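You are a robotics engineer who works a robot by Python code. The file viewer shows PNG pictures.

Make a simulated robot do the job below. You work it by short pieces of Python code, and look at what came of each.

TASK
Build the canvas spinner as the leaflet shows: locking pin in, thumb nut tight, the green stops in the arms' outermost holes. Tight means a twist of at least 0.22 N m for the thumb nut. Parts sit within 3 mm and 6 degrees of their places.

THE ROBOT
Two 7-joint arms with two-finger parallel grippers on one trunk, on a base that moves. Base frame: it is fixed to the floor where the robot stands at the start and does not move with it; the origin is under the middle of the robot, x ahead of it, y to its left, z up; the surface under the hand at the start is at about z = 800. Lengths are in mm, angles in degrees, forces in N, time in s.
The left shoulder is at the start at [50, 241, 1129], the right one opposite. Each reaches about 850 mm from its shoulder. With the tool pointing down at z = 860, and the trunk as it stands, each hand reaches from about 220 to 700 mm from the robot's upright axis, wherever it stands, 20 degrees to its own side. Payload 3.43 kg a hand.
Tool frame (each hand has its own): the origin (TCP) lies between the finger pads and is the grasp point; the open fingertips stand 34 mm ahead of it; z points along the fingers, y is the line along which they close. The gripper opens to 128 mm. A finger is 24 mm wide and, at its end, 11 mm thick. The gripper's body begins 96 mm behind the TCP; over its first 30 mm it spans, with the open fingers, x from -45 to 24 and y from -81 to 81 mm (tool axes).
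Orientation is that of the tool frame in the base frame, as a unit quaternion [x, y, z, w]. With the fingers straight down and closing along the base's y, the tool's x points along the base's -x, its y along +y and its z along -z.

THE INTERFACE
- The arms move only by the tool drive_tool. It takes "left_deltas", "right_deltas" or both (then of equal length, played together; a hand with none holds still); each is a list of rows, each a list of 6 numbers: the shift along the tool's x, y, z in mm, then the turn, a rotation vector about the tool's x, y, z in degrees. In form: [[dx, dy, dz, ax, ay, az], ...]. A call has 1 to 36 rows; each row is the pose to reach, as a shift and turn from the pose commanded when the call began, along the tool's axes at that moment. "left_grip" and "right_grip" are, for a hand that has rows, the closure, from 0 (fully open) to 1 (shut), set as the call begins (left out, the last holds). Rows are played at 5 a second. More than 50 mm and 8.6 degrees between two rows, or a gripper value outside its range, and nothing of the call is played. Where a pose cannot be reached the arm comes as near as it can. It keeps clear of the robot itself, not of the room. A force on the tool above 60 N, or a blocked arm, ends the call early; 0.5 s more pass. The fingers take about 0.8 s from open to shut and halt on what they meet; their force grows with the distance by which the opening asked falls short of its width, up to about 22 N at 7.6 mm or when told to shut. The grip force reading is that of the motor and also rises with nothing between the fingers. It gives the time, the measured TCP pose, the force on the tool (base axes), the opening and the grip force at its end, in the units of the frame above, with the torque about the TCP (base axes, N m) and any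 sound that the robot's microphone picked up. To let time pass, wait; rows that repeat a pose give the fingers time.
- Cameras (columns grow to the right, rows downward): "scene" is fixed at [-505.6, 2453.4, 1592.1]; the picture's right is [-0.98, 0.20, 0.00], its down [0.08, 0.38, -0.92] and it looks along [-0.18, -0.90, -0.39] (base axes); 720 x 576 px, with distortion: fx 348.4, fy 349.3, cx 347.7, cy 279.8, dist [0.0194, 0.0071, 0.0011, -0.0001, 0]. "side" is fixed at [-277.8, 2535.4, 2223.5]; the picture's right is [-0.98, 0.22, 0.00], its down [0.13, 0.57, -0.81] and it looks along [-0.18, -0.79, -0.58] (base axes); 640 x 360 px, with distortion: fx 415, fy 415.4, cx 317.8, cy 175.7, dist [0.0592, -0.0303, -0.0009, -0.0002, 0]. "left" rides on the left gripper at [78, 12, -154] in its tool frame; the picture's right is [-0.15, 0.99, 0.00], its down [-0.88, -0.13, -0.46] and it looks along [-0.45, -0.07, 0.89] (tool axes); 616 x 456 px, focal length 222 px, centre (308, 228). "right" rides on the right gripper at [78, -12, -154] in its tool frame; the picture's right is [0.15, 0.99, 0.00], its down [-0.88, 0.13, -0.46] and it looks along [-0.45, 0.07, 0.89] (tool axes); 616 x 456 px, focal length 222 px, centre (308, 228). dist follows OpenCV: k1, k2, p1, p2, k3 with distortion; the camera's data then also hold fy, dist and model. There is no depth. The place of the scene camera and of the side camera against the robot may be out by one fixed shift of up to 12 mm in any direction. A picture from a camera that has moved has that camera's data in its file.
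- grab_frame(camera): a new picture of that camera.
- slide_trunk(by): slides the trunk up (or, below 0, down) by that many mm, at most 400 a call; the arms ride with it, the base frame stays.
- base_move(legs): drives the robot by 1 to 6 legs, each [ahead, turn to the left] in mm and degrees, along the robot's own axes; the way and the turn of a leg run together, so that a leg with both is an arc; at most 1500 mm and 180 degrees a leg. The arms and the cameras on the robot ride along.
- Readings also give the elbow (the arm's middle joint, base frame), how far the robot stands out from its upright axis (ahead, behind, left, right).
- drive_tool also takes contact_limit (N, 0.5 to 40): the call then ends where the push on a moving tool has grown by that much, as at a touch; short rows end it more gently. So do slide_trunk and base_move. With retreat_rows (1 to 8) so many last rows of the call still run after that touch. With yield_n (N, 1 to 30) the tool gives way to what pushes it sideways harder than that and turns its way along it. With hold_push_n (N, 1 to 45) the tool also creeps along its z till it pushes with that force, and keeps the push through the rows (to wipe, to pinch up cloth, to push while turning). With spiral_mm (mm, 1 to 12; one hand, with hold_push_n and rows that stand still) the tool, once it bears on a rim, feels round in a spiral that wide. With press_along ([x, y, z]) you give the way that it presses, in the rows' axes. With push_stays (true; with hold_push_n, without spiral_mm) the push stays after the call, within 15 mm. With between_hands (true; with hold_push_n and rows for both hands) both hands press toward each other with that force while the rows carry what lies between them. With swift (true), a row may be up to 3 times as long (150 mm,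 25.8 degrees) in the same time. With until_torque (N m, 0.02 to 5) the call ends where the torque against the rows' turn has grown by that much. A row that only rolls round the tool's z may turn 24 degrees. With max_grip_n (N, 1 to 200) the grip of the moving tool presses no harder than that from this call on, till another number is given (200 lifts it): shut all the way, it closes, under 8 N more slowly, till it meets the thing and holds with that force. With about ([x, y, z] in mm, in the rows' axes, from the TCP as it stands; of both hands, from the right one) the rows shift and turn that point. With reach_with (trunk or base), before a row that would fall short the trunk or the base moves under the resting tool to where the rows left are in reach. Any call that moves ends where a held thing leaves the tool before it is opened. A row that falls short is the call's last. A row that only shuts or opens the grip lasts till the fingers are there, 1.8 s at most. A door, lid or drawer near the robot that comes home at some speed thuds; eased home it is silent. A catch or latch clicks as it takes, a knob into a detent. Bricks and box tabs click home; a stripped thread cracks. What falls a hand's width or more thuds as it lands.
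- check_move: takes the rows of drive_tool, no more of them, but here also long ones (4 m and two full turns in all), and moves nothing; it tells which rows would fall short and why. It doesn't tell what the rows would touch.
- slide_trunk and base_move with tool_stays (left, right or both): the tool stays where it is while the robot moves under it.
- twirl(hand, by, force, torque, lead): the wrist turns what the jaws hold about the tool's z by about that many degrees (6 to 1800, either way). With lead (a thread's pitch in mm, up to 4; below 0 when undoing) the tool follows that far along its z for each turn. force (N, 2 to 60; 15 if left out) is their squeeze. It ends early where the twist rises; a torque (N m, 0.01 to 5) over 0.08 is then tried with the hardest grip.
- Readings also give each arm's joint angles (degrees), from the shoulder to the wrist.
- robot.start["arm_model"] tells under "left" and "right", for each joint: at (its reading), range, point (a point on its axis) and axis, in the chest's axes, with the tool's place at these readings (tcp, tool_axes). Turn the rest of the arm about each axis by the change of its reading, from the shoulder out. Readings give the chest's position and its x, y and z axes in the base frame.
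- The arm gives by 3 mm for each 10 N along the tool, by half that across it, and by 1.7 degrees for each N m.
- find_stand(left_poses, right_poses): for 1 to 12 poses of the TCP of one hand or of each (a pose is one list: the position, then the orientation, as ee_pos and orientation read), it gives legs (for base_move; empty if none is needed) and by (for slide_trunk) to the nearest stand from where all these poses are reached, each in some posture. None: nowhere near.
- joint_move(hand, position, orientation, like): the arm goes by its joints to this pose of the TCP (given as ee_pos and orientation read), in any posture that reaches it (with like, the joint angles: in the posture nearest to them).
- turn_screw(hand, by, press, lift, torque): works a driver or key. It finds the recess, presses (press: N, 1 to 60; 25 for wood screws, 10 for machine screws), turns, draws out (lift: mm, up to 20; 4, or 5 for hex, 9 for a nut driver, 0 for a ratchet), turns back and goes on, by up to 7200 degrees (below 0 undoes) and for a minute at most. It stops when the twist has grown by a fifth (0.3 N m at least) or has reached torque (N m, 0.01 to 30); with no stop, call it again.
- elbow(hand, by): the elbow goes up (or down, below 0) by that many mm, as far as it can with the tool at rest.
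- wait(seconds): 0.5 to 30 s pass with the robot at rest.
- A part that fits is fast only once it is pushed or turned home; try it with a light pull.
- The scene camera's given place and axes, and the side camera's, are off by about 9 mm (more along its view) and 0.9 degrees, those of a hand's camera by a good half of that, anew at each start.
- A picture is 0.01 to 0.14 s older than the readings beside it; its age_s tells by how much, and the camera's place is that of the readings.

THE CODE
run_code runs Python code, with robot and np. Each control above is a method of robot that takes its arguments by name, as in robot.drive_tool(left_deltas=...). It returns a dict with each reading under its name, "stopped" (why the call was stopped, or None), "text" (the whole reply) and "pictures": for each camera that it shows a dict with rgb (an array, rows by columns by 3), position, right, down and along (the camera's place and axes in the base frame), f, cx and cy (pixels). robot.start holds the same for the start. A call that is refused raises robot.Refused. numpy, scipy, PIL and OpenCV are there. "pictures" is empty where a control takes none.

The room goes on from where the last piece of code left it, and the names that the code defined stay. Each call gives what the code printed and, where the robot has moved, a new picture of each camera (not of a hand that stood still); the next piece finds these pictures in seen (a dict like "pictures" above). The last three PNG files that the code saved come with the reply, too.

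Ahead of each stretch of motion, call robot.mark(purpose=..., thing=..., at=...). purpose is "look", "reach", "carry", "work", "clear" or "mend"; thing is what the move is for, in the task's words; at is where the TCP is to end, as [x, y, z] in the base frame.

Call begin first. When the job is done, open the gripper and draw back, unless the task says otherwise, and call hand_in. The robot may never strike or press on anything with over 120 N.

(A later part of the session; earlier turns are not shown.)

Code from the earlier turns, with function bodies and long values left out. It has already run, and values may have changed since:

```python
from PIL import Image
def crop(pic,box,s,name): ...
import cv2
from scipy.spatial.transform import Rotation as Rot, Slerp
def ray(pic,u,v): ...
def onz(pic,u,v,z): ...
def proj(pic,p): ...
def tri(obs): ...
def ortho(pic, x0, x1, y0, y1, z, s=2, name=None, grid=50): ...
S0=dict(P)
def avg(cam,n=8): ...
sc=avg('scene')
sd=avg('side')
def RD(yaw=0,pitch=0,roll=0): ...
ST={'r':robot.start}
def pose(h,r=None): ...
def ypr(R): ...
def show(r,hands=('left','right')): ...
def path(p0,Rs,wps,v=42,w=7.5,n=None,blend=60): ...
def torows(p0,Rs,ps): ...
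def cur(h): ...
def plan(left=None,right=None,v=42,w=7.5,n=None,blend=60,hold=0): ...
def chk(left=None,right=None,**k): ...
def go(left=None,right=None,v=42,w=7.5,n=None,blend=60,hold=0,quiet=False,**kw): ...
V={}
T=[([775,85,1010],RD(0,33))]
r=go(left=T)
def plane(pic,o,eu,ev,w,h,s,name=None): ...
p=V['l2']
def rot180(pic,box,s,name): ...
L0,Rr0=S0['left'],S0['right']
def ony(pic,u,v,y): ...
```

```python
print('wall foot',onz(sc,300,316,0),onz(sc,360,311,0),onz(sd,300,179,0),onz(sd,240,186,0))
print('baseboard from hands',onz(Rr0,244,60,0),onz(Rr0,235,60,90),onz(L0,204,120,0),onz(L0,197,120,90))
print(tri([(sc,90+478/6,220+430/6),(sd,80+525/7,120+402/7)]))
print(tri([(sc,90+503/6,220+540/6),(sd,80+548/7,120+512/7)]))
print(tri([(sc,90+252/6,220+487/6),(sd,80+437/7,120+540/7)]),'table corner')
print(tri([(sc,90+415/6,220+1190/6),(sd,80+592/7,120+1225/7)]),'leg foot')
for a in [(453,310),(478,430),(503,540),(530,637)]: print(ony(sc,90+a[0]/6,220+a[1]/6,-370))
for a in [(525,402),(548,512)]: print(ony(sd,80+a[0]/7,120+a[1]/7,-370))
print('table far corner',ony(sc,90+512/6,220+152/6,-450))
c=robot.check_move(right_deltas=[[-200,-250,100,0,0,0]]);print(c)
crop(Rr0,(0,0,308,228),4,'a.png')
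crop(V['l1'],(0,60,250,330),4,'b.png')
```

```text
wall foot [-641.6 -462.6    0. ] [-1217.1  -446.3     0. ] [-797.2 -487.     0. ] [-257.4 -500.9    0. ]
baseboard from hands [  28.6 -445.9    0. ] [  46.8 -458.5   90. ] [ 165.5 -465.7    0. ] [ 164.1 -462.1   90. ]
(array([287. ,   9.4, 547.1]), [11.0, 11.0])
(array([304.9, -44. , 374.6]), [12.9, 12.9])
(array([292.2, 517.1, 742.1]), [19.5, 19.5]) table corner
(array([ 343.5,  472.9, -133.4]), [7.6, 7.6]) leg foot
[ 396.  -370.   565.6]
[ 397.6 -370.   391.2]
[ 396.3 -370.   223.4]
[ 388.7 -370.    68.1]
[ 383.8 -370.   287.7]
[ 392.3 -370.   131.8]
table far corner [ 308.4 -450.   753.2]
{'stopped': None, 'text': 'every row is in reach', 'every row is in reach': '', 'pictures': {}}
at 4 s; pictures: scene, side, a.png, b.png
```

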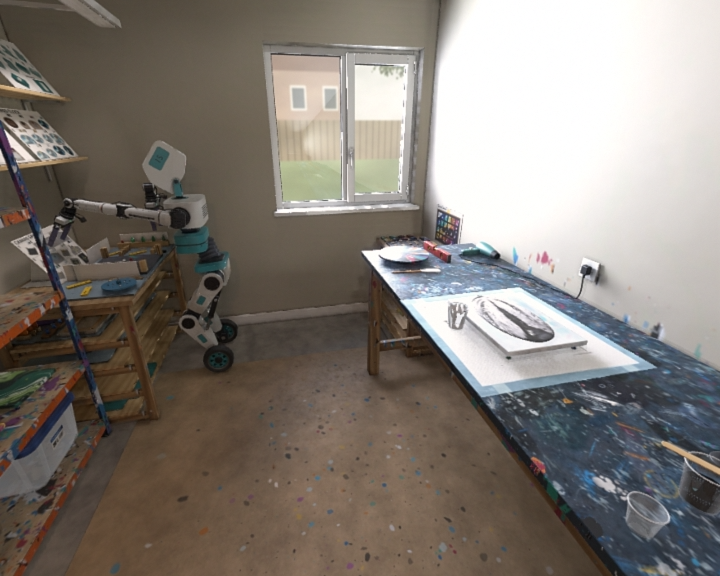

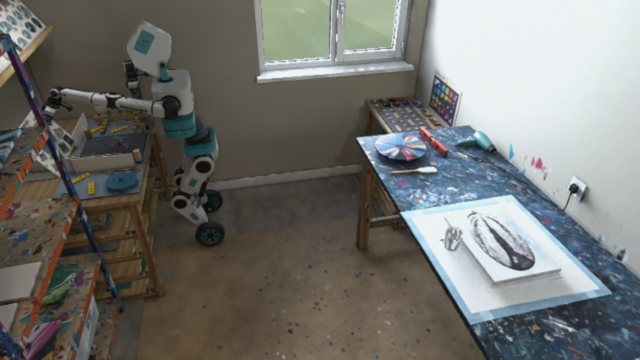

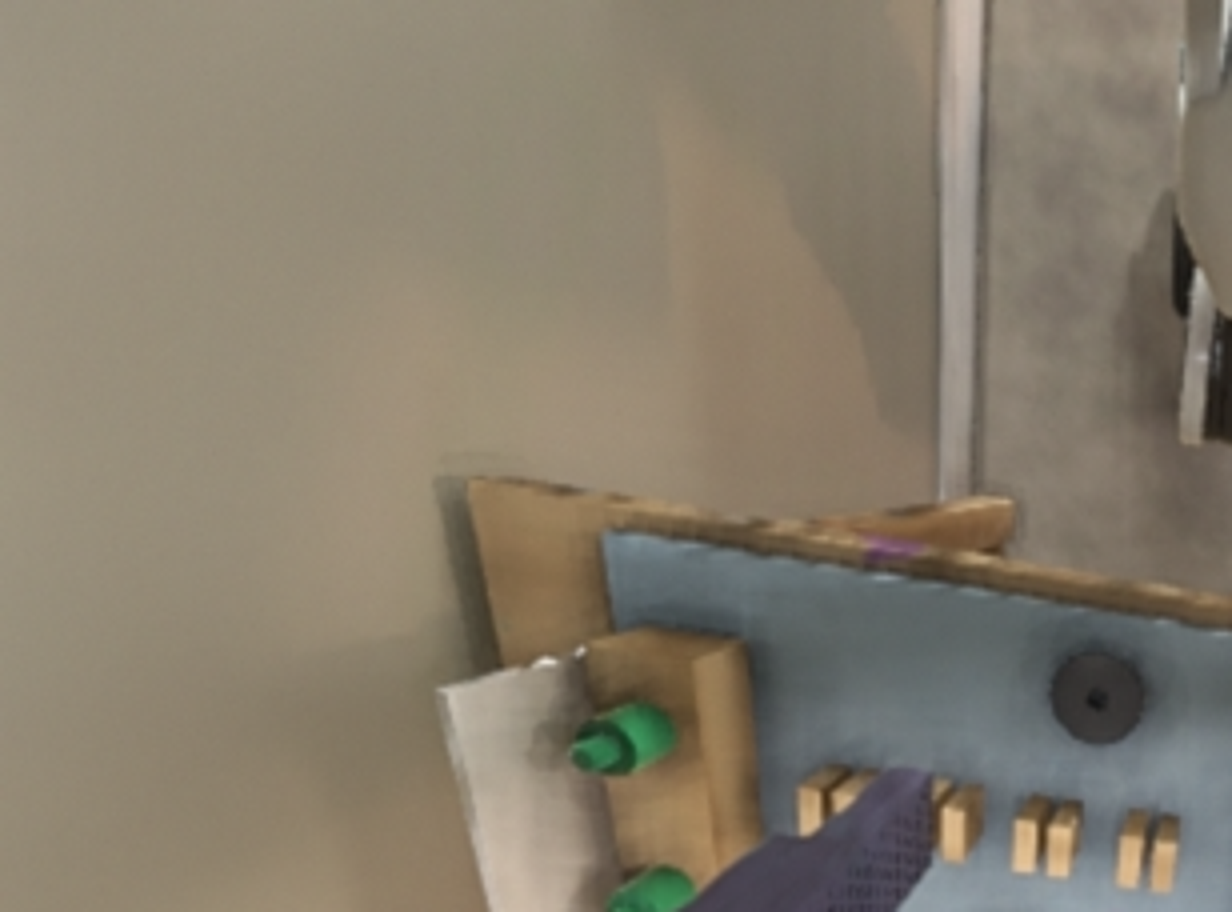

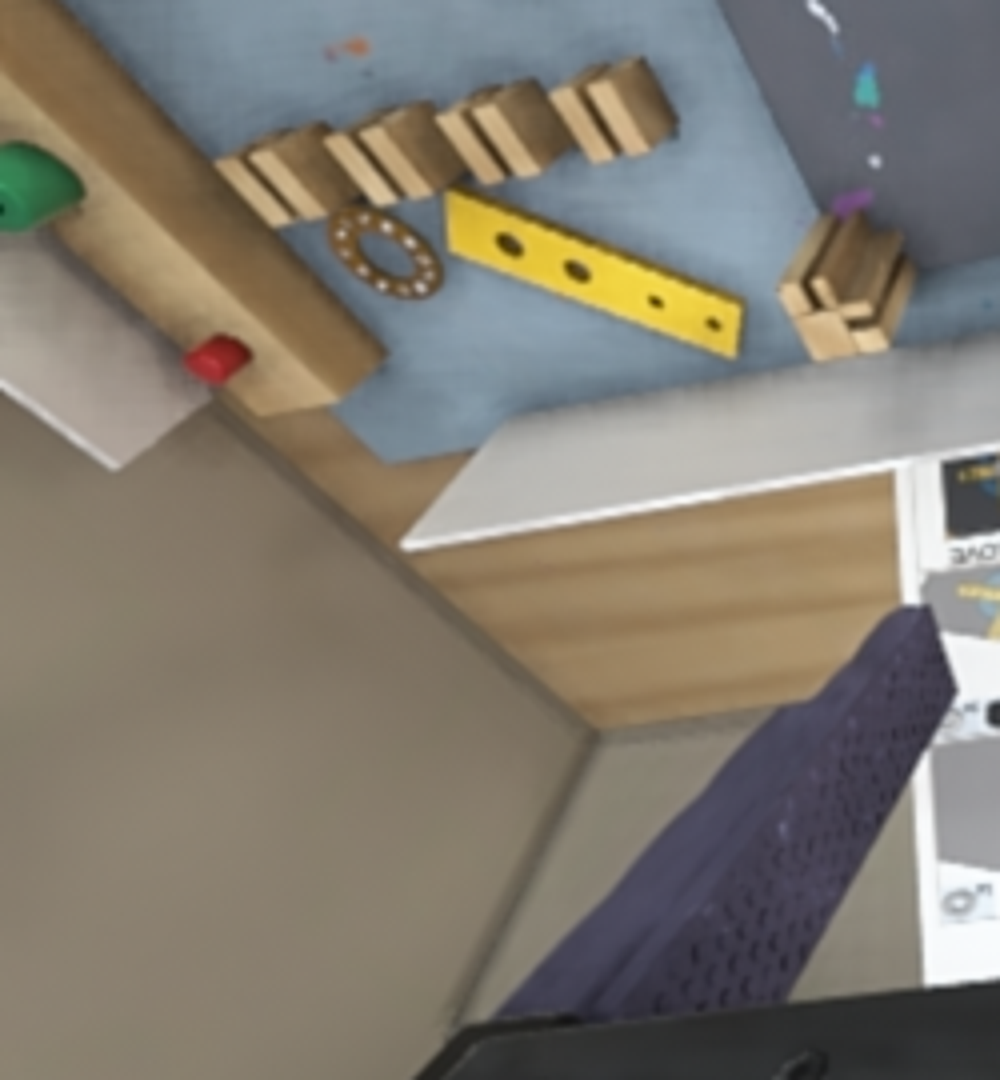

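```python
from scipy.optimize import least_squares
AM=robot.start['arm_model']
def fk(h,q):
    m=AM[h];R=np.eye(3);t=np.zeros(3);pts=[]
    for i in range(7):
        a=np.array(m['axis'][i]);p=np.array(m['point'][i]);pts.append(R@p+t)
        Ri=Rot.from_rotvec(a/np.linalg.norm(a)*np.radians(q[i]-m['at'][i])).as_matrix()
        t=R@(p-Ri@p)+t;R=R@Ri
    return R@np.array(m['tcp'])+t,R@np.array(m['tool_axes']).T,np.array(pts)
p_,R_,pts=fk('left',r['left_joint angles']);print(p_+r['chest position'],r['left_ee_pos'],pts[3]+r['chest position'],r['left_elbow'])
def rz(a): return Rot.from_euler('z',a,degrees=True).as_matrix()
def ik(h,p,R,base,q0,wy=0.0,marg=6,wq=0.002):
    Rb=rz(base[2]);c=np.array([base[0],base[1],base[3]])
    lo,hi=np.array(AM[h]['range']).T; lo=lo+marg;hi=hi-marg
    q0=np.clip(q0,lo+.1,hi-.1)
    def f(q):
        a,B,pts=fk(h,q)
        e=(Rb@pts[3]+c)
        return np.r_[Rb@a+c-p,3*np.degrees(Rot.from_matrix(R.T@Rb@B).as_rotvec()),wy*min(e[1]+200,0),wq*(q-q0)]
    s=least_squares(f,q0,bounds=(lo,hi),max_nfev=60)
    a,B,pts=fk(h,s.x)
    return s.x,np.linalg.norm(s.fun[:6]),pts@Rb.T+c
qr=np.array(r['right_joint angles'])
tg={'stop1':([335,-360,900],RD(0)),'stop1y':([335,-360,900],RD(-90)),'stop1hi':([335,-360,980],RD(-90)),'stop4':([540,-360,900],RD(-90)),'pin':([600,-365,890],RD(-90)),'wallR':([470,-405,900],RD(0)),'wallRhi':([470,-405,1030],RD(0)),'nut':([295,-190,840],RD(0)),'bigw':([465,-315,836],RD(0))}
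import time
t0=time.time()
for base in [(60,0,0,1129),(60,80,0,1129),(60,120,0,1129),(50,80,15,1129),(60,80,0,1220)]:
    print(base)
    for k,(p,R) in tg.items():
        o=[]
        for q0 in ([130,20,-110,100,-90,70,-70],[40,10,-10,100,-10,110,-30]):
            q,e,pts=ik('right',np.array(p,float),R,base,np.array(q0,float),wy=0.02)
            o.append(f"e{e:5.1f} elb {pts[3].round()} q {q.round()}")
        print('  ',k,' | '.join(o))
print(time.time()-t0)
```

```text
[ 759.1   82.8 1019.7] [759.0, 82.8, 1020.2] [ 345.   155.9 1174.2] [344.4, 155.2, 1174.7]
(60, 0, 0, 1129)
   stop1 e  1.0 elb [ 106. -550. 1096.] q [ 146.   98. -141.  138.  -91.   98. -137.] | e  0.9 elb [ 156. -441. 1362.] q [  -6.  141.  -18.  138.  -62.   39. -151.]
   stop1y e  1.0 elb [ 106. -550. 1096.] q [ 146.   98. -141.  138.  -91.   98.  -47.] | e  0.9 elb [ 114. -539. 1040.] q [-10.  72.  20. 138. -95. 109. -47.]
   stop1hi e  0.0 elb [ 124. -551. 1120.] q [ 163.   93. -141.  135.  -76.  108.  -44.] | e  0.0 elb [  87. -440. 1366.] q [ 10. 141. -15. 135. -50.  57. -69.]
   stop4 e  0.1 elb [ 282. -477. 1236.] q [ 126.   52. -141.   94.  -68.   69.  -62.] | e  0.1 elb [ 283. -485. 1044.] q [  60.   54.  -46.   94. -107.  109.  -60.]
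   pin e  0.1 elb [ 328. -438. 1230.] q [ 119.   42. -141.   76.  -60.   68.  -71.] | e  0.1 elb [ 325. -446. 1037.] q [  63.   44.  -45.   76. -116.  109.  -70.]
   wallR e  0.1 elb [ 203. -530. 1196.] q [ 134.   71. -141.  107.  -80.   78. -151.] | e  0.1 elb [ 210. -522. 1042.] q [  41.   67.  -29.  107. -103.  109. -152.]
   wallRhi e  0.1 elb [ 192. -518. 1244.] q [ 151.   65. -141.  101.  -68.   93. -154.] | e  0.1 elb [ 192. -518. 1244.] q [ 151.   65. -141.  101.  -68.   93. -154.]
   nut e 33.9 elb [ 339. -404. 1262.] q [ 124.   34. -141.  138.  -81.   53.  -95.] | e 33.9 elb [ 286. -459.  995.] q [  51.   48.  -63.  138. -102.  109.  -96.]
   bigw e  0.2 elb [ 268. -496. 1209.] q [ 122.   58. -141.  114.  -83.   63. -133.] | e  0.1 elb [ 234. -485.  982.] q [  35.   54.  -32.  114. -114.  109. -140.]
(60, 80, 0, 1129)
   stop1 e  0.1 elb [  66. -456. 1041.] q [ 146.  111. -133.  129.  -97.  109. -156.] | e  0.3 elb [ 110. -397. 1332.] q [   5.  133.  -33.  129.  -64.   48. -166.]
   stop1y e  0.1 elb [  66. -456. 1041.] q [ 146.  111. -133.  129.  -97.  109.  -66.] | e  0.1 elb [  66. -456. 1041.] q [-34.  69.  47. 129. -97. 109. -66.]
   stop1hi e  0.0 elb [  72. -364. 1361.] q [ 14. 141. -29. 126. -49.  59. -86.] | e  0.0 elb [  72. -364. 1361.] q [ 14. 141. -29. 126. -49.  59. -86.]
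   stop4 e  0.1 elb [ 257. -421. 1216.] q [ 126.   59. -141.   86.  -70.   73.  -74.] | e  0.1 elb [ 260. -420. 1045.] q [  55.   59.  -38.   86. -110.  109.  -74.]
   pin e  0.1 elb [ 313. -380. 1214.] q [ 117.   47. -141.   67.  -60.   71.  -84.] | e  0.1 elb [ 313. -378. 1038.] q [  62.   47.  -37.   67. -121.  109.  -84.]
   wallR e  0.1 elb [ 177. -461. 1174.] q [ 135.   78. -141.   97.  -82.   82. -165.] | e  0.3 elb [ 183. -456. 1063.] q [  37.   73.  -25.   97. -102.  105. -166.]
   wallRhi e  0.2 elb [ 183. -456. 1194.] q [ 138.   75. -124.   91.  -78.  103. -166.] | e  0.1 elb [ 183. -456. 1194.] q [ 138.   75. -124.   91.  -78.  103. -166.]
   nut e 36.7 elb [ 226. -444. 1184.] q [ 122.   68. -141.  138.  -88.   71. -117.] | e 36.6 elb [ 180. -433.  996.] q [  21.   63.  -29.  138. -101.  109. -120.]
   bigw e  0.1 elb [ 218. -448. 1181.] q [ 123.   70. -141.  108.  -85.   68. -148.] | e  0.1 elb [ 198. -420.  982.] q [  25.   58.  -16.  108. -115.  109. -155.]
(60, 120, 0, 1129)
   stop1 e  0.1 elb [  55. -414. 1041.] q [ 141.  112. -127.  123.  -99.  109. -165.] | e  0.3 elb [  54. -409. 1232.] q [  35.  115.  -48.  123.  -78.   71. -166.]
   stop1y e  0.1 elb [  55. -414. 1041.] q [ 141.  112. -127.  123.  -99.  109.  -75.] | e  0.1 elb [  55. -414. 1041.] q [-39.  68.  53. 123. -99. 109. -75.]
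   stop1hi e  0.0 elb [  74. -325. 1360.] q [ 13. 141. -34. 120. -48.  59. -94.] | e  0.0 elb [  74. -325. 1360.] q [ 13. 141. -34. 120. -48.  59. -94.]
   stop4 e  0.1 elb [ 250. -387. 1209.] q [ 125.   61. -141.   80.  -70.   75.  -81.] | e  0.0 elb [ 287. -316. 1293.] q [-42. 141.   0.  80. -34.  55. -97.]
   pin e  0.1 elb [ 311. -345. 1206.] q [ 115.   49. -141.   60.  -59.   73.  -91.] | e  0.1 elb [ 313. -338. 1040.] q [  62.   46.  -33.   60. -126.  109.  -92.]
   wallR e 13.3 elb [ 168. -426. 1143.] q [ 111.   82. -112.   94.  -90.   88. -166.] | e 13.3 elb [ 168. -426. 1150.] q [ -60.   98.   57.   94.  -89.   87. -166.]
   wallRhi e 16.3 elb [ 183. -421. 1163.] q [ 117.   79.  -97.   89.  -87.  109. -166.] | e 16.3 elb [ 183. -421. 1163.] q [ 117.   79.  -97.   89.  -87.  109. -166.]
   nut e 30.8 elb [ 125. -401.  995.] q [  -2.   65.   -2.  138. -103.  109. -132.] | e 30.8 elb [ 125. -401.  995.] q [  -2.   65.   -2.  138. -103.  109. -132.]
   bigw e  0.1 elb [ 200. -416. 1171.] q [ 124.   74. -141.  104.  -85.   71. -155.] | e  0.1 elb [ 186. -384.  983.] q [  21.   59.   -9.  104. -116.  109. -162.]
(50, 80, 15, 1129)
   stop1 e  0.1 elb [  56. -419. 1040.] q [ 116.  132. -100.  133.  -96.  109. -164.] | e  0.3 elb [  63. -407. 1254.] q [  54.  135.  -74.  133.  -78.   66. -166.]
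   stop1y e  0.1 elb [  56. -419. 1040.] q [ 116.  132. -100.  133.  -96.  109.  -74.] | e  0.1 elb [ 103. -372. 1327.] q [ 32. 141. -67. 133. -68.  49. -82.]
   stop1hi e  0.0 elb [  41. -388. 1273.] q [ 54. 141. -59. 130. -65.  77. -81.] | e  0.0 elb [  41. -388. 1273.] q [ 54. 141. -59. 130. -65.  77. -81.]
   stop4 e  0.0 elb [ 250. -437. 1115.] q [ 145.   93. -141.   96.  -92.   94.  -71.] | e  0.0 elb [ 322. -307. 1336.] q [ -24.  141.  -29.   96.  -25.   45. -102.]
   pin e  0.1 elb [ 306. -411. 1169.] q [ 131.   77. -141.   80.  -80.   81.  -77.] | e  0.0 elb [ 368. -292. 1303.] q [ -38.  141.  -22.   80.  -17.   50. -106.]
   wallR e  3.2 elb [ 173. -450. 1131.] q [  89.  106.  -88.  105.  -90.   91. -166.] | e  3.2 elb [ 173. -450. 1132.] q [  88.  106.  -88.  105.  -90.   91. -166.]
   wallRhi e  3.4 elb [ 190. -447. 1165.] q [  67.  104.  -48.   99.  -82.  109. -166.] | e  0.0 elb [ 468. -121. 1167.] q [ 96.   8.  69.  98.  81. 109.  86.]
   nut e 61.6 elb [ 321. -306. 1337.] q [ -24.  141.  -26.  138.  -50.   28. -154.] | e 61.6 elb [ 321. -306. 1337.] q [ -24.  141.  -26.  138.  -50.   28. -154.]
   bigw e  0.1 elb [ 192. -437. 1043.] q [ 142.  111. -141.  116. -105.   97. -152.] | e  0.2 elb [ 300. -339. 1322.] q [ -19.  135.  -31.  116.  -52.   31. -166.]
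(60, 80, 0, 1220)
   stop1 e  0.1 elb [  50. -457. 1145.] q [ 132.  110. -141.  126. -107.   89. -158.] | e  0.3 elb [ 232. -367. 1418.] q [ -27.  140.  -29.  126.  -61.   18. -166.]
   stop1y e  0.1 elb [  50. -457. 1145.] q [ 132.  110. -141.  126. -107.   89.  -68.] | e  0.1 elb [  52. -413. 1047.] q [ -24.   52.   29.  126. -119.  109.  -76.]
   stop1hi e  0.1 elb [  65. -452. 1121.] q [ 148.  113. -136.  129. -100.  109.  -67.] | e  0.1 elb [  65. -452. 1121.] q [ -32.   67.   44.  129. -100.  109.  -67.]
   stop4 e  0.1 elb [ 279. -416. 1275.] q [ 113.   57. -141.   84.  -72.   61.  -74.] | e  0.1 elb [ 252. -379. 1050.] q [  35.   46.  -16.   84. -130.  109.  -83.]
   pin e  0.1 elb [ 333. -373. 1264.] q [ 105.   45. -141.   64.  -59.   61.  -85.] | e  0.1 elb [ 315. -316. 1045.] q [  45.   30.   -7.   64. -152.  109.  -98.]
   wallR e  0.1 elb [ 197. -458. 1251.] q [ 119.   75. -141.   95.  -84.   67. -165.] | e  0.2 elb [ 175. -458. 1155.] q [  35.   75.  -40.   95. -102.   87. -166.]
   wallRhi e  0.1 elb [ 175. -460. 1274.] q [ 141.   77. -141.   96.  -80.   88. -166.] | e  0.0 elb [ 190. -457. 1171.] q [  48.   75.  -31.   96.  -99.  109. -165.]
   nut e 13.3 elb [ 248. -439. 1229.] q [ 100.   66. -141.  138. -117.   60. -103.] | e 13.2 elb [  89. -377.  997.] q [ -10.   45.  -13.  138. -136.  109. -138.]
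   bigw e  0.1 elb [ 253. -435. 1248.] q [ 107.   64. -141.  102.  -90.   54. -146.] | e  0.1 elb [ 178. -371. 1002.] q [  12.   43.   -7.  102. -134.  106. -166.]
5.610169410705566
at 4 s; pictures: none, as the robot has not moved
```

```python
print('rack foot',onz(sc,107,433,0),'table leg foot',onz(sc,159,418,0), onz(sd,121,312,0),onz(sd,164,295,0))
print(tri([(L0,532,207),(V['l1'],530,180)]))
class Short(Exception): pass
_go=go
def go(left=None,right=None,v=42,w=7.5,n=None,blend=60,hold=0,quiet=False,check=True,**kw):
    if check:
        ps=plan(left,right,v,w,n,blend,hold)
        c=robot.check_move(**{h+'_deltas':torows(*cur(h),x) for h,x in ps.items()})
        if 'every row is in reach' not in c['text']: raise Short(c['text'])
    return _go(left,right,v,w,n,blend,hold,quiet,**kw)
robot.mark(purpose='clear',thing='leaflet',at=[450,230,1040])
r=go(left=[([650,130,1060],RD(0,18)),([450,230,1040],RD(0,0))])
V['l3']=avg('left');V['r0']=avg('right')
ortho(V['l3'],230,720,-200,620,805,1.8,'a.png');
```

```text
rack foot [537.9 687.8   0. ] table leg foot [283.3 630.1   0. ] [556.5 655.6   0. ] [307.6 582.1   0. ]
(array([   1.2, -424.5, 1725.2]), [78.2, 78.2])
t 7.0 stopped: None
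  left [ 449.4  227.8 1040.1] ypr [ 0.6  0.2 -0.2] F [0.6, 0.2, -1.0] T [0.03, 0.04, 0.02] open 128.1 gf 0.0 q [ 110.   47.  -89.  100.  106. -102.   55.]
   | left joints allow a turn about the tool's z of: [230.0, -120.0]
  chest [0.1, 0.0, 1128.9] base [0.5, -0.3, 0.2]
at 7 s; pictures: scene, left, side, a.png
```

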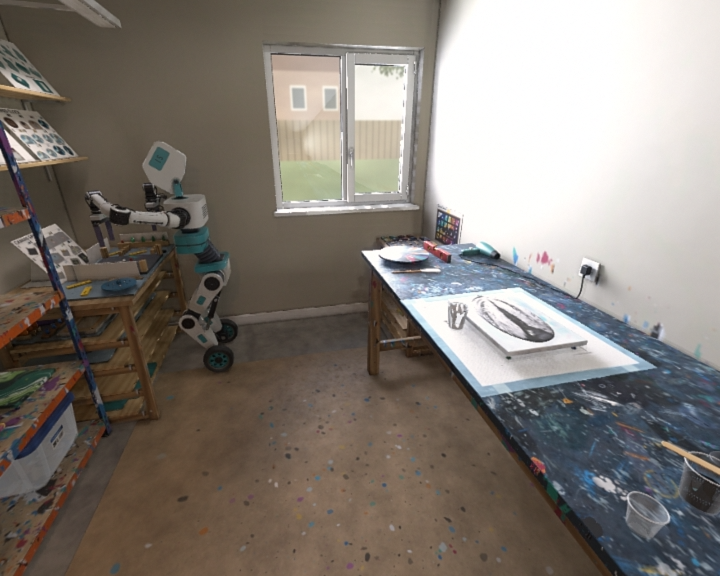

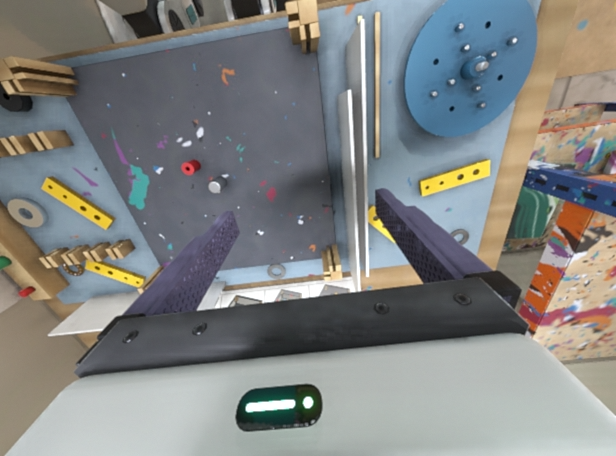

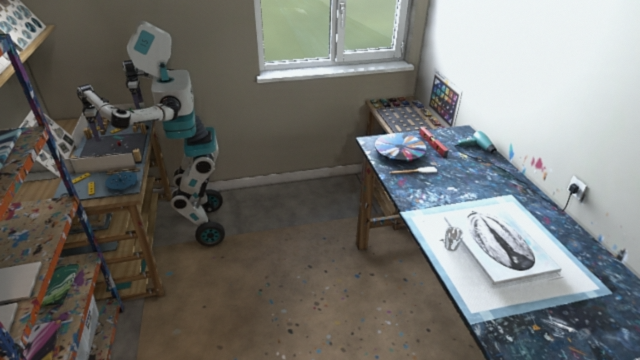

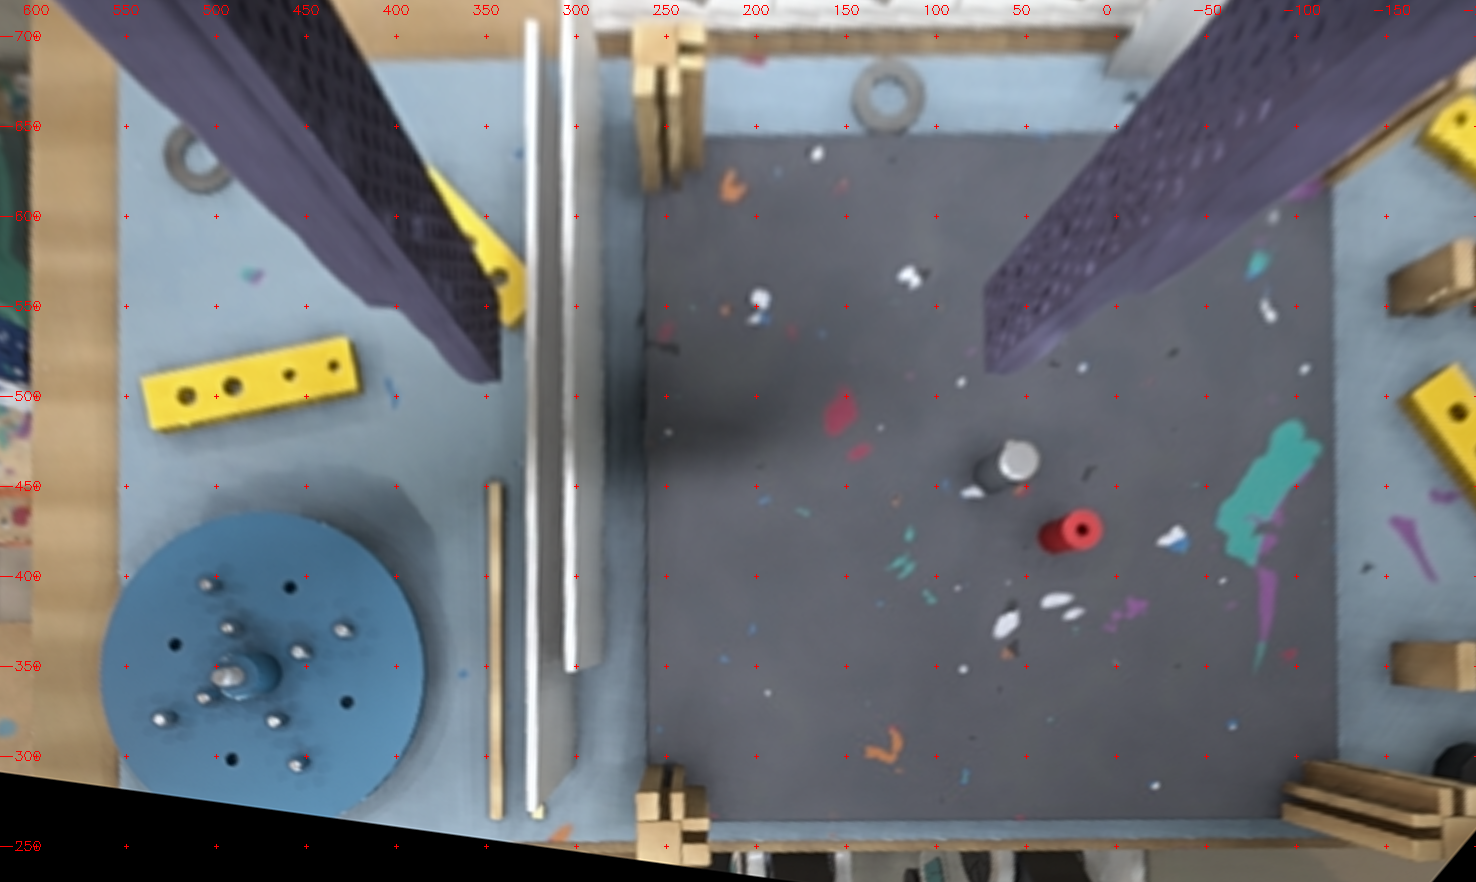

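```python
robot.mark(purpose='reach',thing='first bearing washer',at=[332,36,1035])
r=robot.base_move(legs=[[0,90],[108,0],[90,-90]])
ST['r']=r;show(r);print(r['text'])
V['l4']=avg('left');V['r1']=avg('right')
```

```text
t 15.8 stopped: None
  left [ 507.9  396.1 1040.7] ypr [ 0.5  0.1 -0.1] F [0.2, 0.0, 0.6] T [0.01, 0.0, -0.01] open 128.1 gf 0.0 q [ 111.   47.  -91.   99.  107. -102.   54.]
  right [ 336.6   38.2 1035.2] ypr [ 0.2  0.1 -0. ] F [0.3, 0.3, 0.5] T [0.01, -0.03, -0.03] open 127.7 gf 0.1 q [ 89.  33. -56. 131. -67. 115. -77.]
  chest [59.1, 165.5, 1127.3] base [57.3, 167.3, 0.5]
time: 15.8
left_ee_pos: [507.9, 396.1, 1040.7]
left_orientation: [-0.004, 1.0, -0.001, 0.001]
left_ft_force: [0.2, 0.0, 0.6]
left_torque: [0.01, 0.0, -0.01]
left_opening: 128.1
left_gripper_force: 0.0
left_joint angles: [111.0, 46.8, -90.7, 99.3, 106.6, -101.7, 54.2]
left_elbow: [320.7, 618.2, 1209.6]
right_ee_pos: [336.6, 38.2, 1035.2]
right_orientation: [-0.002, 1.0, 0.0, 0.001]
right_ft_force: [0.3, 0.3, 0.5]
right_torque: [0.01, -0.03, -0.03]
right_opening: 127.7
right_gripper_force: 0.1
right_joint angles: [89.4, 32.6, -55.9, 130.9, -66.8, 115.2, -76.6]
right_elbow: [380.8, -224.0, 1136.5]
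trunk travel left (down, up): [-299.0, 102.0]
robot x, y, heading: [57.3, 167.3, 0.5]
stands out: [496.0, 280.0, 516.0, 464.0]
chest position: [59.1, 165.5, 1127.3]
chest axes: [[1.0, 0.0055, 0.0002], [-0.0055, 1.0, -0.0001], [-0.0002, 0.0001, 1.0]]
at 16 s; pictures: scene, right, left, side
```

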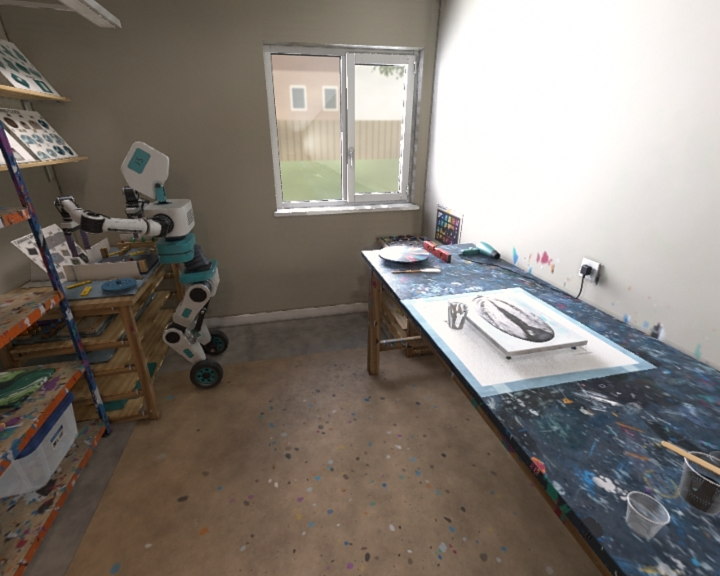

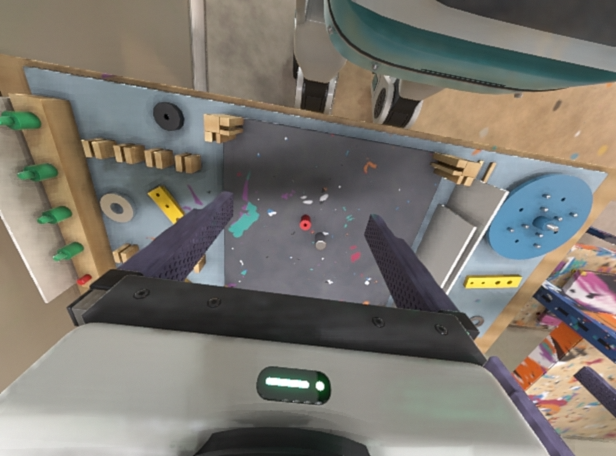

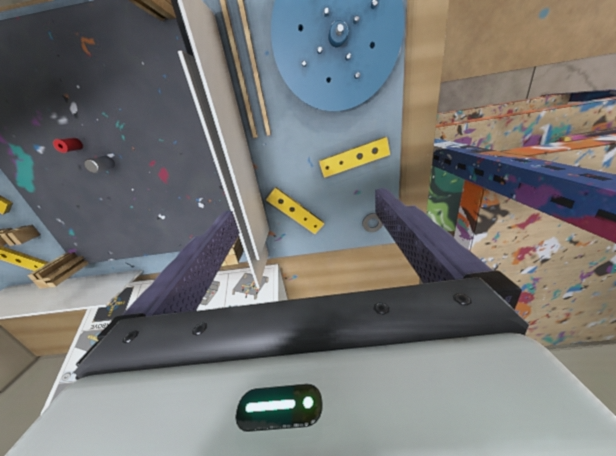

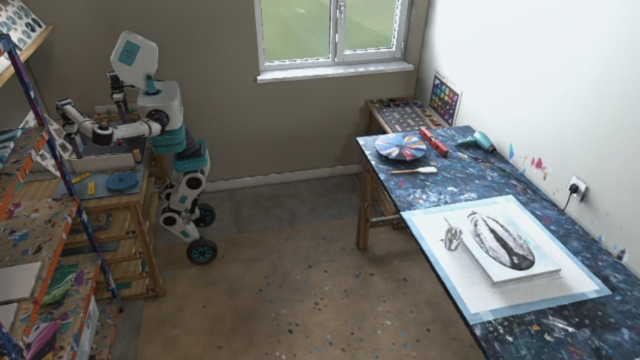

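```python
V['l0']=S0['left']
CAL={'l':np.zeros(6),'r':np.zeros(6)}   # dt (mm, camera axes), dr (deg)
DV={}
def corr(pic,c,dv=None):
    Rc=np.array([pic['right'],pic['down'],pic['along']]).T
    u,_,vt=np.linalg.svd(Rc);Rc=u@vt
    c=c if dv is None else c+dv
    R2=Rc@Rot.from_rotvec(np.radians(c[3:])).as_matrix()
    q=dict(pic);q['position']=np.array(pic['position'])+Rc@c[:3];q['right'],q['down'],q['along']=R2.T
    return q
def C(k,own=True): return corr(V[k],CAL[k[0]],DV.get(k) if own else None)
def patch(pic,p,half,s):
    n=int(2*half*s)+1; g=(np.arange(n)-(n-1)/2)/s
    X,Y=np.meshgrid(p[0]-g,p[1]-g,indexing='ij')
    uv=proj(pic,np.stack([X.ravel(),Y.ravel(),np.full(X.size,p[2])],1)).reshape(n,n,2).astype(np.float32)
    ok=(uv[...,0].min()>1)&(uv[...,0].max()<614)&(uv[...,1].min()>1)&(uv[...,1].max()<330)
    if ((np.array(p)-pic['position'])@pic['along'])<30: ok=False
    return cv2.remap(pic['rgb'],uv[...,0],uv[...,1],cv2.INTER_CUBIC).astype(np.float32),ok
def match(pa,pb,p,half=10,srch=14,s=2,pb_p=None):
    A,ok=patch(pa,p,half,s)
    q=np.array(p if pb_p is None else pb_p,float)
    B,ok2=patch(pb,q,half+srch,s)
    _,ok2=patch(pb,q,half,.3)
    if not(ok and ok2): return None
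    A=cv2.GaussianBlur(A,(0,0),1.0*s/2);B=cv2.GaussianBlur(B,(0,0),1.0*s/2)
    m=cv2.matchTemplate(B,A,cv2.TM_CCOEFF_NORMED)
    i,j=np.unravel_index(m.argmax(),m.shape)
    if i in(0,m.shape[0]-1) or j in(0,m.shape[1]-1): return None
    di=.5*(m[i-1,j]-m[i+1,j])/(m[i-1,j]-2*m[i,j]+m[i+1,j]);dj=.5*(m[i,j-1]-m[i,j+1])/(m[i,j-1]-2*m[i,j]+m[i,j+1])
    c=(m.shape[0]-1)/2
    return q+np.array([-(i+di-c)/s,-(j+dj-c)/s,0]),m[i,j]
# features on the base plate from l3
im=ortho(C('l3'),280,635,-110,250,808,2,grid=0)
g=cv2.GaussianBlur(im.astype(np.float32),(0,0),2);d=np.linalg.norm(g-cv2.medianBlur(im,41).astype(np.float32),axis=2)
from scipy import ndimage as ndi
mx=(d==ndi.maximum_filter(d,31))&(d>22)
F=[np.array([635-(i+.5)/2,250-(j+.5)/2,808.]) for i,j in zip(*np.nonzero(mx))]
F=[f for f in F if not(f[0]>505 and f[1]<80 and (f[0]-505)>(60-f[1])*0.55-10 and f[1]>-200 and (f[0]-505)>(0-f[1])*0.75) and not(405<f[0]<480 and 0<f[1]<75) and not (f[0]<305 and (f[1]>220 or f[1]<-85)) and not (f[0]>605 and f[1]>222)]
print(len(F))
vis=im.copy()
for f in F: cv2.circle(vis,(int((250-f[1])*2),int((635-f[0])*2)),10,(255,255,0),1)
Image.fromarray(vis).save('a.png')
for k in ['l0','l1','l4','r0','r1']:
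    ms=[(f,match(C('l3'),C(k),f,10,22)) for f in F]
    D=np.array([m[0]-f for f,m in ms if m and m[1]>0.85]); print(k,len(D),np.median(D,0),D.std(0))
```

```text
53
l0 45 [ 5.3 10.7  0. ] [1.7 2.1 0. ]
l1 10 [-7.5  8.2  0. ] [0.6 1.1 0. ]
l4 39 [-2.2 -9.8  0. ] [0.3 0.3 0. ]
r0 25 [13.6 19.3  0. ] [3.1 1.6 0. ]
r1 39 [11.5 13.1  0. ] [2.7 2.6 0. ]
at 16 s; pictures: a.png
```

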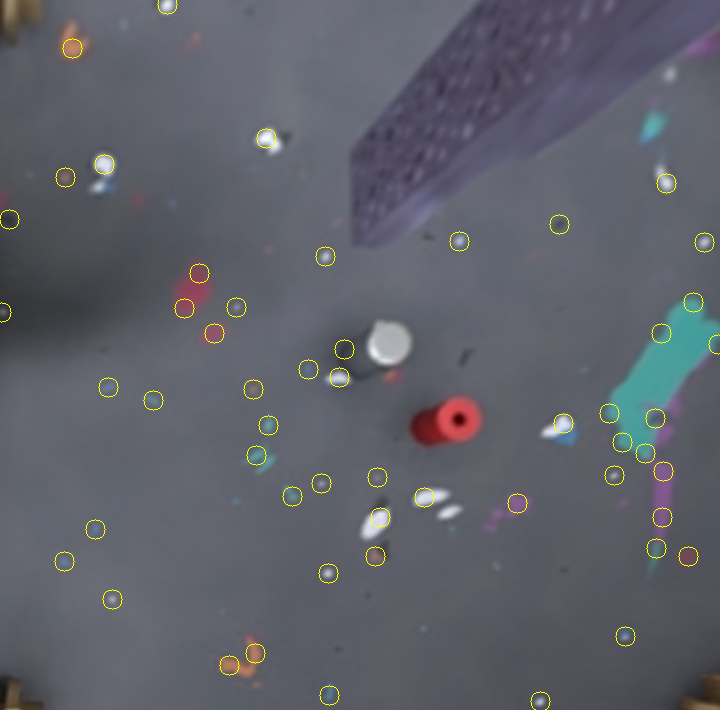

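```python
from scipy.sparse import lil_matrix
PT={}   # name -> dict(p, grp, obs{view:(u,v)})
ZG={'plate':825.}
for i,f in enumerate(F):
    o={'l3':proj(C('l3'),f)[0]}
    for k in ['l0','l1','l4','r0','r1']:
        m=match(C('l3'),C(k),f,10,22)
        if m and m[1]>0.85: o[k]=proj(C(k),m[0])[0]
    if len(o)>2: PT['p%d'%i]=dict(p=onz(C('l3'),*o['l3'],825),grp='plate',obs=o)
TOOLOBS=[]  # (hand letter, point in nominal camera coords, uv, weight)
def BA(verbose=True,sv=(0.5,0.1),spx=0.25):
    names=[n for n in PT if len(PT[n]['obs'])>=2 or PT[n]['grp']]
    views=sorted({k for n in names for k in PT[n]['obs']}); gs=sorted({PT[n]['grp'] for n in names if PT[n]['grp']})
    x0=np.r_[CAL['l'],CAL['r'],np.concatenate([DV.get(k,np.zeros(6)) for k in views]),[ZG[g] for g in gs],np.concatenate([PT[n]['p'] for n in names])]
    ov=12;og=ov+6*len(views);op=og+len(gs)
    idx={k:np.array([i for i,n in enumerate(names) if k in PT[n]['obs']]) for k in views}
    uv={k:np.array([PT[names[i]]['obs'][k] for i in idx[k]]) for k in views}
    wt={k:np.array([PT[names[i]].get('w',1.) for i in idx[k]]) for k in views}
    gi=np.array([i for i,n in enumerate(names) if PT[n]['grp']]);gj=np.array([gs.index(PT[names[i]]['grp']) for i in gi])
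    def f(x,raw=False):
        X=x[op:].reshape(-1,3);out=[];rw={}
        for j,k in enumerate(views):
            c=x[0:6] if k[0]=='l' else x[6:12]
            e=proj(corr(V[k],c,x[ov+6*j:ov+6*j+6]),X[idx[k]])-uv[k];rw[k]=e
            e=e/spx*wt[k][:,None]; nn=np.linalg.norm(e,axis=1,keepdims=True)+1e-9
            out.append((e*np.sqrt(4*np.log1p(nn**2/4))/nn).ravel())
        if raw: return rw
        out.append((X[gi,2]-x[og+gj])/0.05)
        out.append(x[:12]/np.tile([3,3,3,.4,.4,.4],2))
        out.append(x[ov:og]/np.tile([sv[0]]*3+[sv[1]]*3,len(views)))
        for h,pc,u,w_ in TOOLOBS:
            c=x[0:6] if h=='l' else x[6:12]
            q=Rot.from_rotvec(np.radians(c[3:])).as_matrix().T@(pc-c[:3])
            out.append((np.array([308+221.8*q[0]/q[2],228+221.8*q[1]/q[2]])-u)*w_)
        return np.concatenate(out)
    m=len(f(x0));Sp=lil_matrix((m,len(x0)),dtype=int);row=0
    for j,k in enumerate(views):
        for i in idx[k]:
            c0=0 if k[0]=='l' else 6
            Sp[row:row+2,c0:c0+6]=1;Sp[row:row+2,ov+6*j:ov+6*j+6]=1;Sp[row:row+2,op+3*i:op+3*i+3]=1;row+=2
    for i,j in zip(gi,gj): Sp[row,op+3*i+2]=1;Sp[row,og+j]=1;row+=1
    for i in range(og): Sp[row,i]=1;row+=1
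    if row<m: Sp[row:,:12]=1
    from scipy.optimize._numdiff import approx_derivative,group_columns
    import scipy.sparse as sp, scipy.sparse.linalg as spl
    Sp=Sp.tocsr();grp=group_columns(Sp);x=x0.copy();lam=1e-4;fx=f(x)
    for it in range(40):
        J=approx_derivative(f,x,method='2-point',abs_step=1e-4,sparsity=(Sp,grp));H=(J.T@J).toarray();g=J.T@fx
        for t in range(8):
            dx=-np.linalg.solve(H+lam*np.eye(len(x)),g);fn=f(x+dx)
            if fn@fn<fx@fx: break
            lam*=10
        else: break
        dc=fx@fx-fn@fn;x=x+dx;fx=fn;lam/=5
        if dc<1e-2: break
    sd_=np.sqrt(np.diag(np.linalg.inv(H+1e-6*np.eye(len(x)))))
    CAL['l']=x[:6];CAL['r']=x[6:12]
    for j,k in enumerate(views): DV[k]=x[ov+6*j:ov+6*j+6]
    for j,g in enumerate(gs): ZG[g]=x[og+j]
    for i,n in enumerate(names): PT[n]['p']=x[op+3*i:op+3*i+3];PT[n]['sd']=sd_[op+3*i:op+3*i+3]
    rw=f(x,True)
    for k in views:
        for i,e in zip(idx[k],rw[k]): PT[names[i]].setdefault('res',{})[k]=e
    if verbose:
        with np.printoptions(precision=2):
            print('L',CAL['l'],'sd',sd_[:6]);print('R',CAL['r'],'sd',sd_[6:12]);print({g:round(ZG[g],1) for g in gs},sd_[og:op])
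            if verbose!='short':
                for k in views: print(' ',k,len(idx[k]),'med res %.2f'%np.median(np.linalg.norm(rw[k],axis=1)),DV[k])
BA()
crop(V['l4'],(190,170,430,290),6,'a.png');crop(V['r1'],(190,170,430,290),6,'b.png')
```

```text
L [-0.7  -0.57  2.73 -0.19  0.1   0.38] sd [2.19 1.63 1.75 0.1  0.09 0.12]
R [ 1.23 -1.32 -6.04  0.11  0.03 -0.72] sd [2.2  1.88 1.76 0.13 0.12 0.12]
{'plate': np.float64(826.8)} [2.1]
  l0 42 med res 0.09 [-0.21 -0.09 -0.42 -0.01 -0.03  0.02]
  l1 10 med res 0.09 [ 0.23 -0.32  0.08  0.05  0.02  0.05]
  l3 46 med res 0.08 [ 0.27  0.18  0.41 -0.04  0.04 -0.  ]
  l4 38 med res 0.08 [-0.31  0.21 -0.   -0.01 -0.03 -0.04]
  r0 25 med res 0.10 [-0.02  0.1   0.01 -0.03  0.02 -0.02]
  r1 39 med res 0.09 [ 0.06 -0.14 -0.17  0.03 -0.01 -0.02]
at 16 s; pictures: a.png, b.png
```

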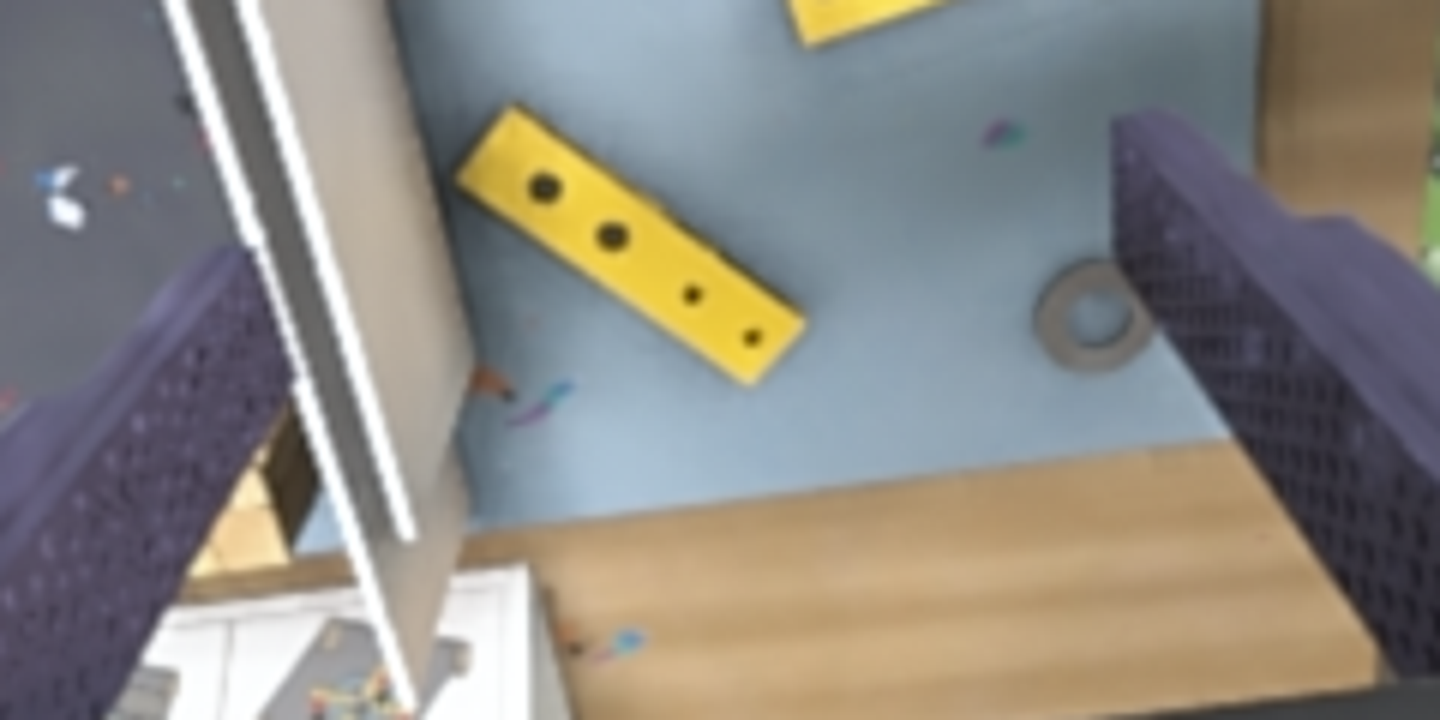

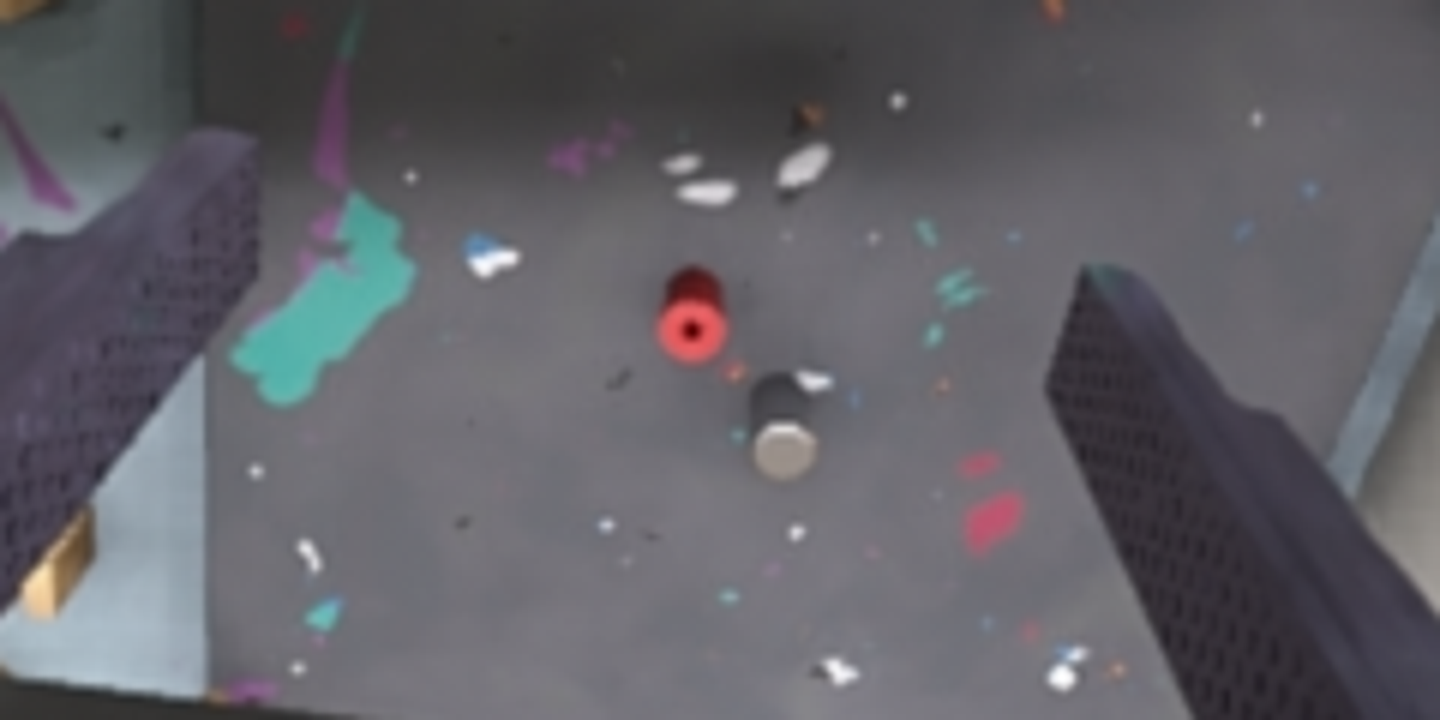

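```python
MOUNT={}
for h,k,rr in (('l','l4',r),('r','r1',r)):
    p_,R_=pose({'l':'left','r':'right'}[h],rr);pic=V[k]
    Rc=np.array([pic['right'],pic['down'],pic['along']]).T
    print(h,R_.T@(pic['position']-p_)); 
    with np.printoptions(precision=4): print((R_.T@Rc).T)
    MOUNT[h]=(R_.T@(pic['position']-p_),R_.T@Rc)
def toolcam(h,cal=True):
    t,Rc=MOUNT[h]
    d=dict(position=t,right=Rc[:,0],down=Rc[:,1],along=Rc[:,2],f=221.8,cx=308.,cy=228.)
    return corr(d,CAL[h]) if cal else d
def zoom(pic,c,half,s,pts=None,name=None,curves=None,gain=1.0):
    u0,v0=int(round(c[0]))-half[0],int(round(c[1]))-half[1]
    M=np.array([[s,0,(-u0+.5)*s-.5],[0,s,(-v0+.5)*s-.5]],float)
    im=cv2.warpAffine(pic['rgb'],M,(2*half[0]*s,2*half[1]*s),flags=cv2.INTER_CUBIC)
    if gain!=1: im=np.clip(255*(im/255.)**(1/gain),0,255).astype(np.uint8)
    T=lambda uv:np.round(((np.array(uv)-[u0,v0]+.5)*s-.5)*16).astype(int)
    for q in (pts if pts is not None else []): cv2.circle(im,tuple(int(a) for a in T(q)),40,(255,255,0),1,cv2.LINE_AA,4)
    for cv_ in (curves or []): cv2.polylines(im,[T(cv_).astype(np.int32)],False,(0,255,255),1,cv2.LINE_AA,4)
    st=5 if s>=8 else (10 if s>=4 else 20)
    for u in range((u0//st+1)*st,u0+2*half[0],st):
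        x=int((u-u0+.5)*s);cv2.line(im,(x,0),(x,6),(255,0,0));cv2.putText(im,str(u),(x-12,17),0,.35,(255,0,0))
    for v in range((v0//st+1)*st,v0+2*half[1],st):
        y=int((v-v0+.5)*s);cv2.line(im,(0,y),(6,y),(255,0,0));cv2.putText(im,str(v),(8,y+4),0,.35,(255,0,0))
    if name: Image.fromarray(im).save(name)
    return im
def tile(ims,name,cols=None):
    cols=cols or len(ims);H=max(i.shape[0] for i in ims);W=max(i.shape[1] for i in ims)
    out=np.zeros((H*((len(ims)+cols-1)//cols),W*cols,3),np.uint8)
    for n,i in enumerate(ims): out[n//cols*H:n//cols*H+i.shape[0],n%cols*W:n%cols*W+i.shape[1]]=i
    Image.fromarray(out).save(name)
ims=[]
for h,k,op in(('l','l2',128.1),('r','r1',127.7)):
    for sy in(-1,1):
        pts=proj(toolcam(h),[[12,sy*op/2,34],[0,sy*op/2,34],[-12,sy*op/2,34],[12,sy*(op/2+11),34]])
        print(h,sy,pts.tolist())
        ims.append(zoom(V[k],pts[1],(25,22),14,pts,gain=1.4))
tile(ims,'a.png',2)
```

```text
l [  78.5   11.8 -153.9]
[[-0.1482  0.9889 -0.0014]
 [-0.8797 -0.1325 -0.4567]
 [-0.4518 -0.0664  0.8896]]
r [  77.9  -10.5 -154.2]
[[ 0.1482  0.9889 -0.001 ]
 [-0.8816  0.1317 -0.4532]
 [-0.4481  0.0681  0.8914]]
l -1 [[235.43689789256723, 209.18797195455988], [239.36202512119516, 221.09076223202118], [243.08330840686887, 232.37540396015174], [223.64467638464617, 210.94780439090042]]
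l 1 [[379.2744857599, 187.72212240925717], [379.3689251516446, 200.72679699420232], [379.4582574221976, 213.02820096361773], [392.21377031252086, 185.7911060487311]]
r -1 [[237.284827644494, 191.03788413585428], [237.06011352919126, 203.43240168892146], [236.84683900752458, 215.19594755633824], [224.9112694883075, 189.12881107518632]]
r 1 [[374.39355208363327, 212.1919102377513], [370.74323117264345, 223.5501797258839], [367.2713328987321, 234.35327271196724], [385.66847572748327, 213.93147881761053]]
at 16 s; pictures: a.png
```

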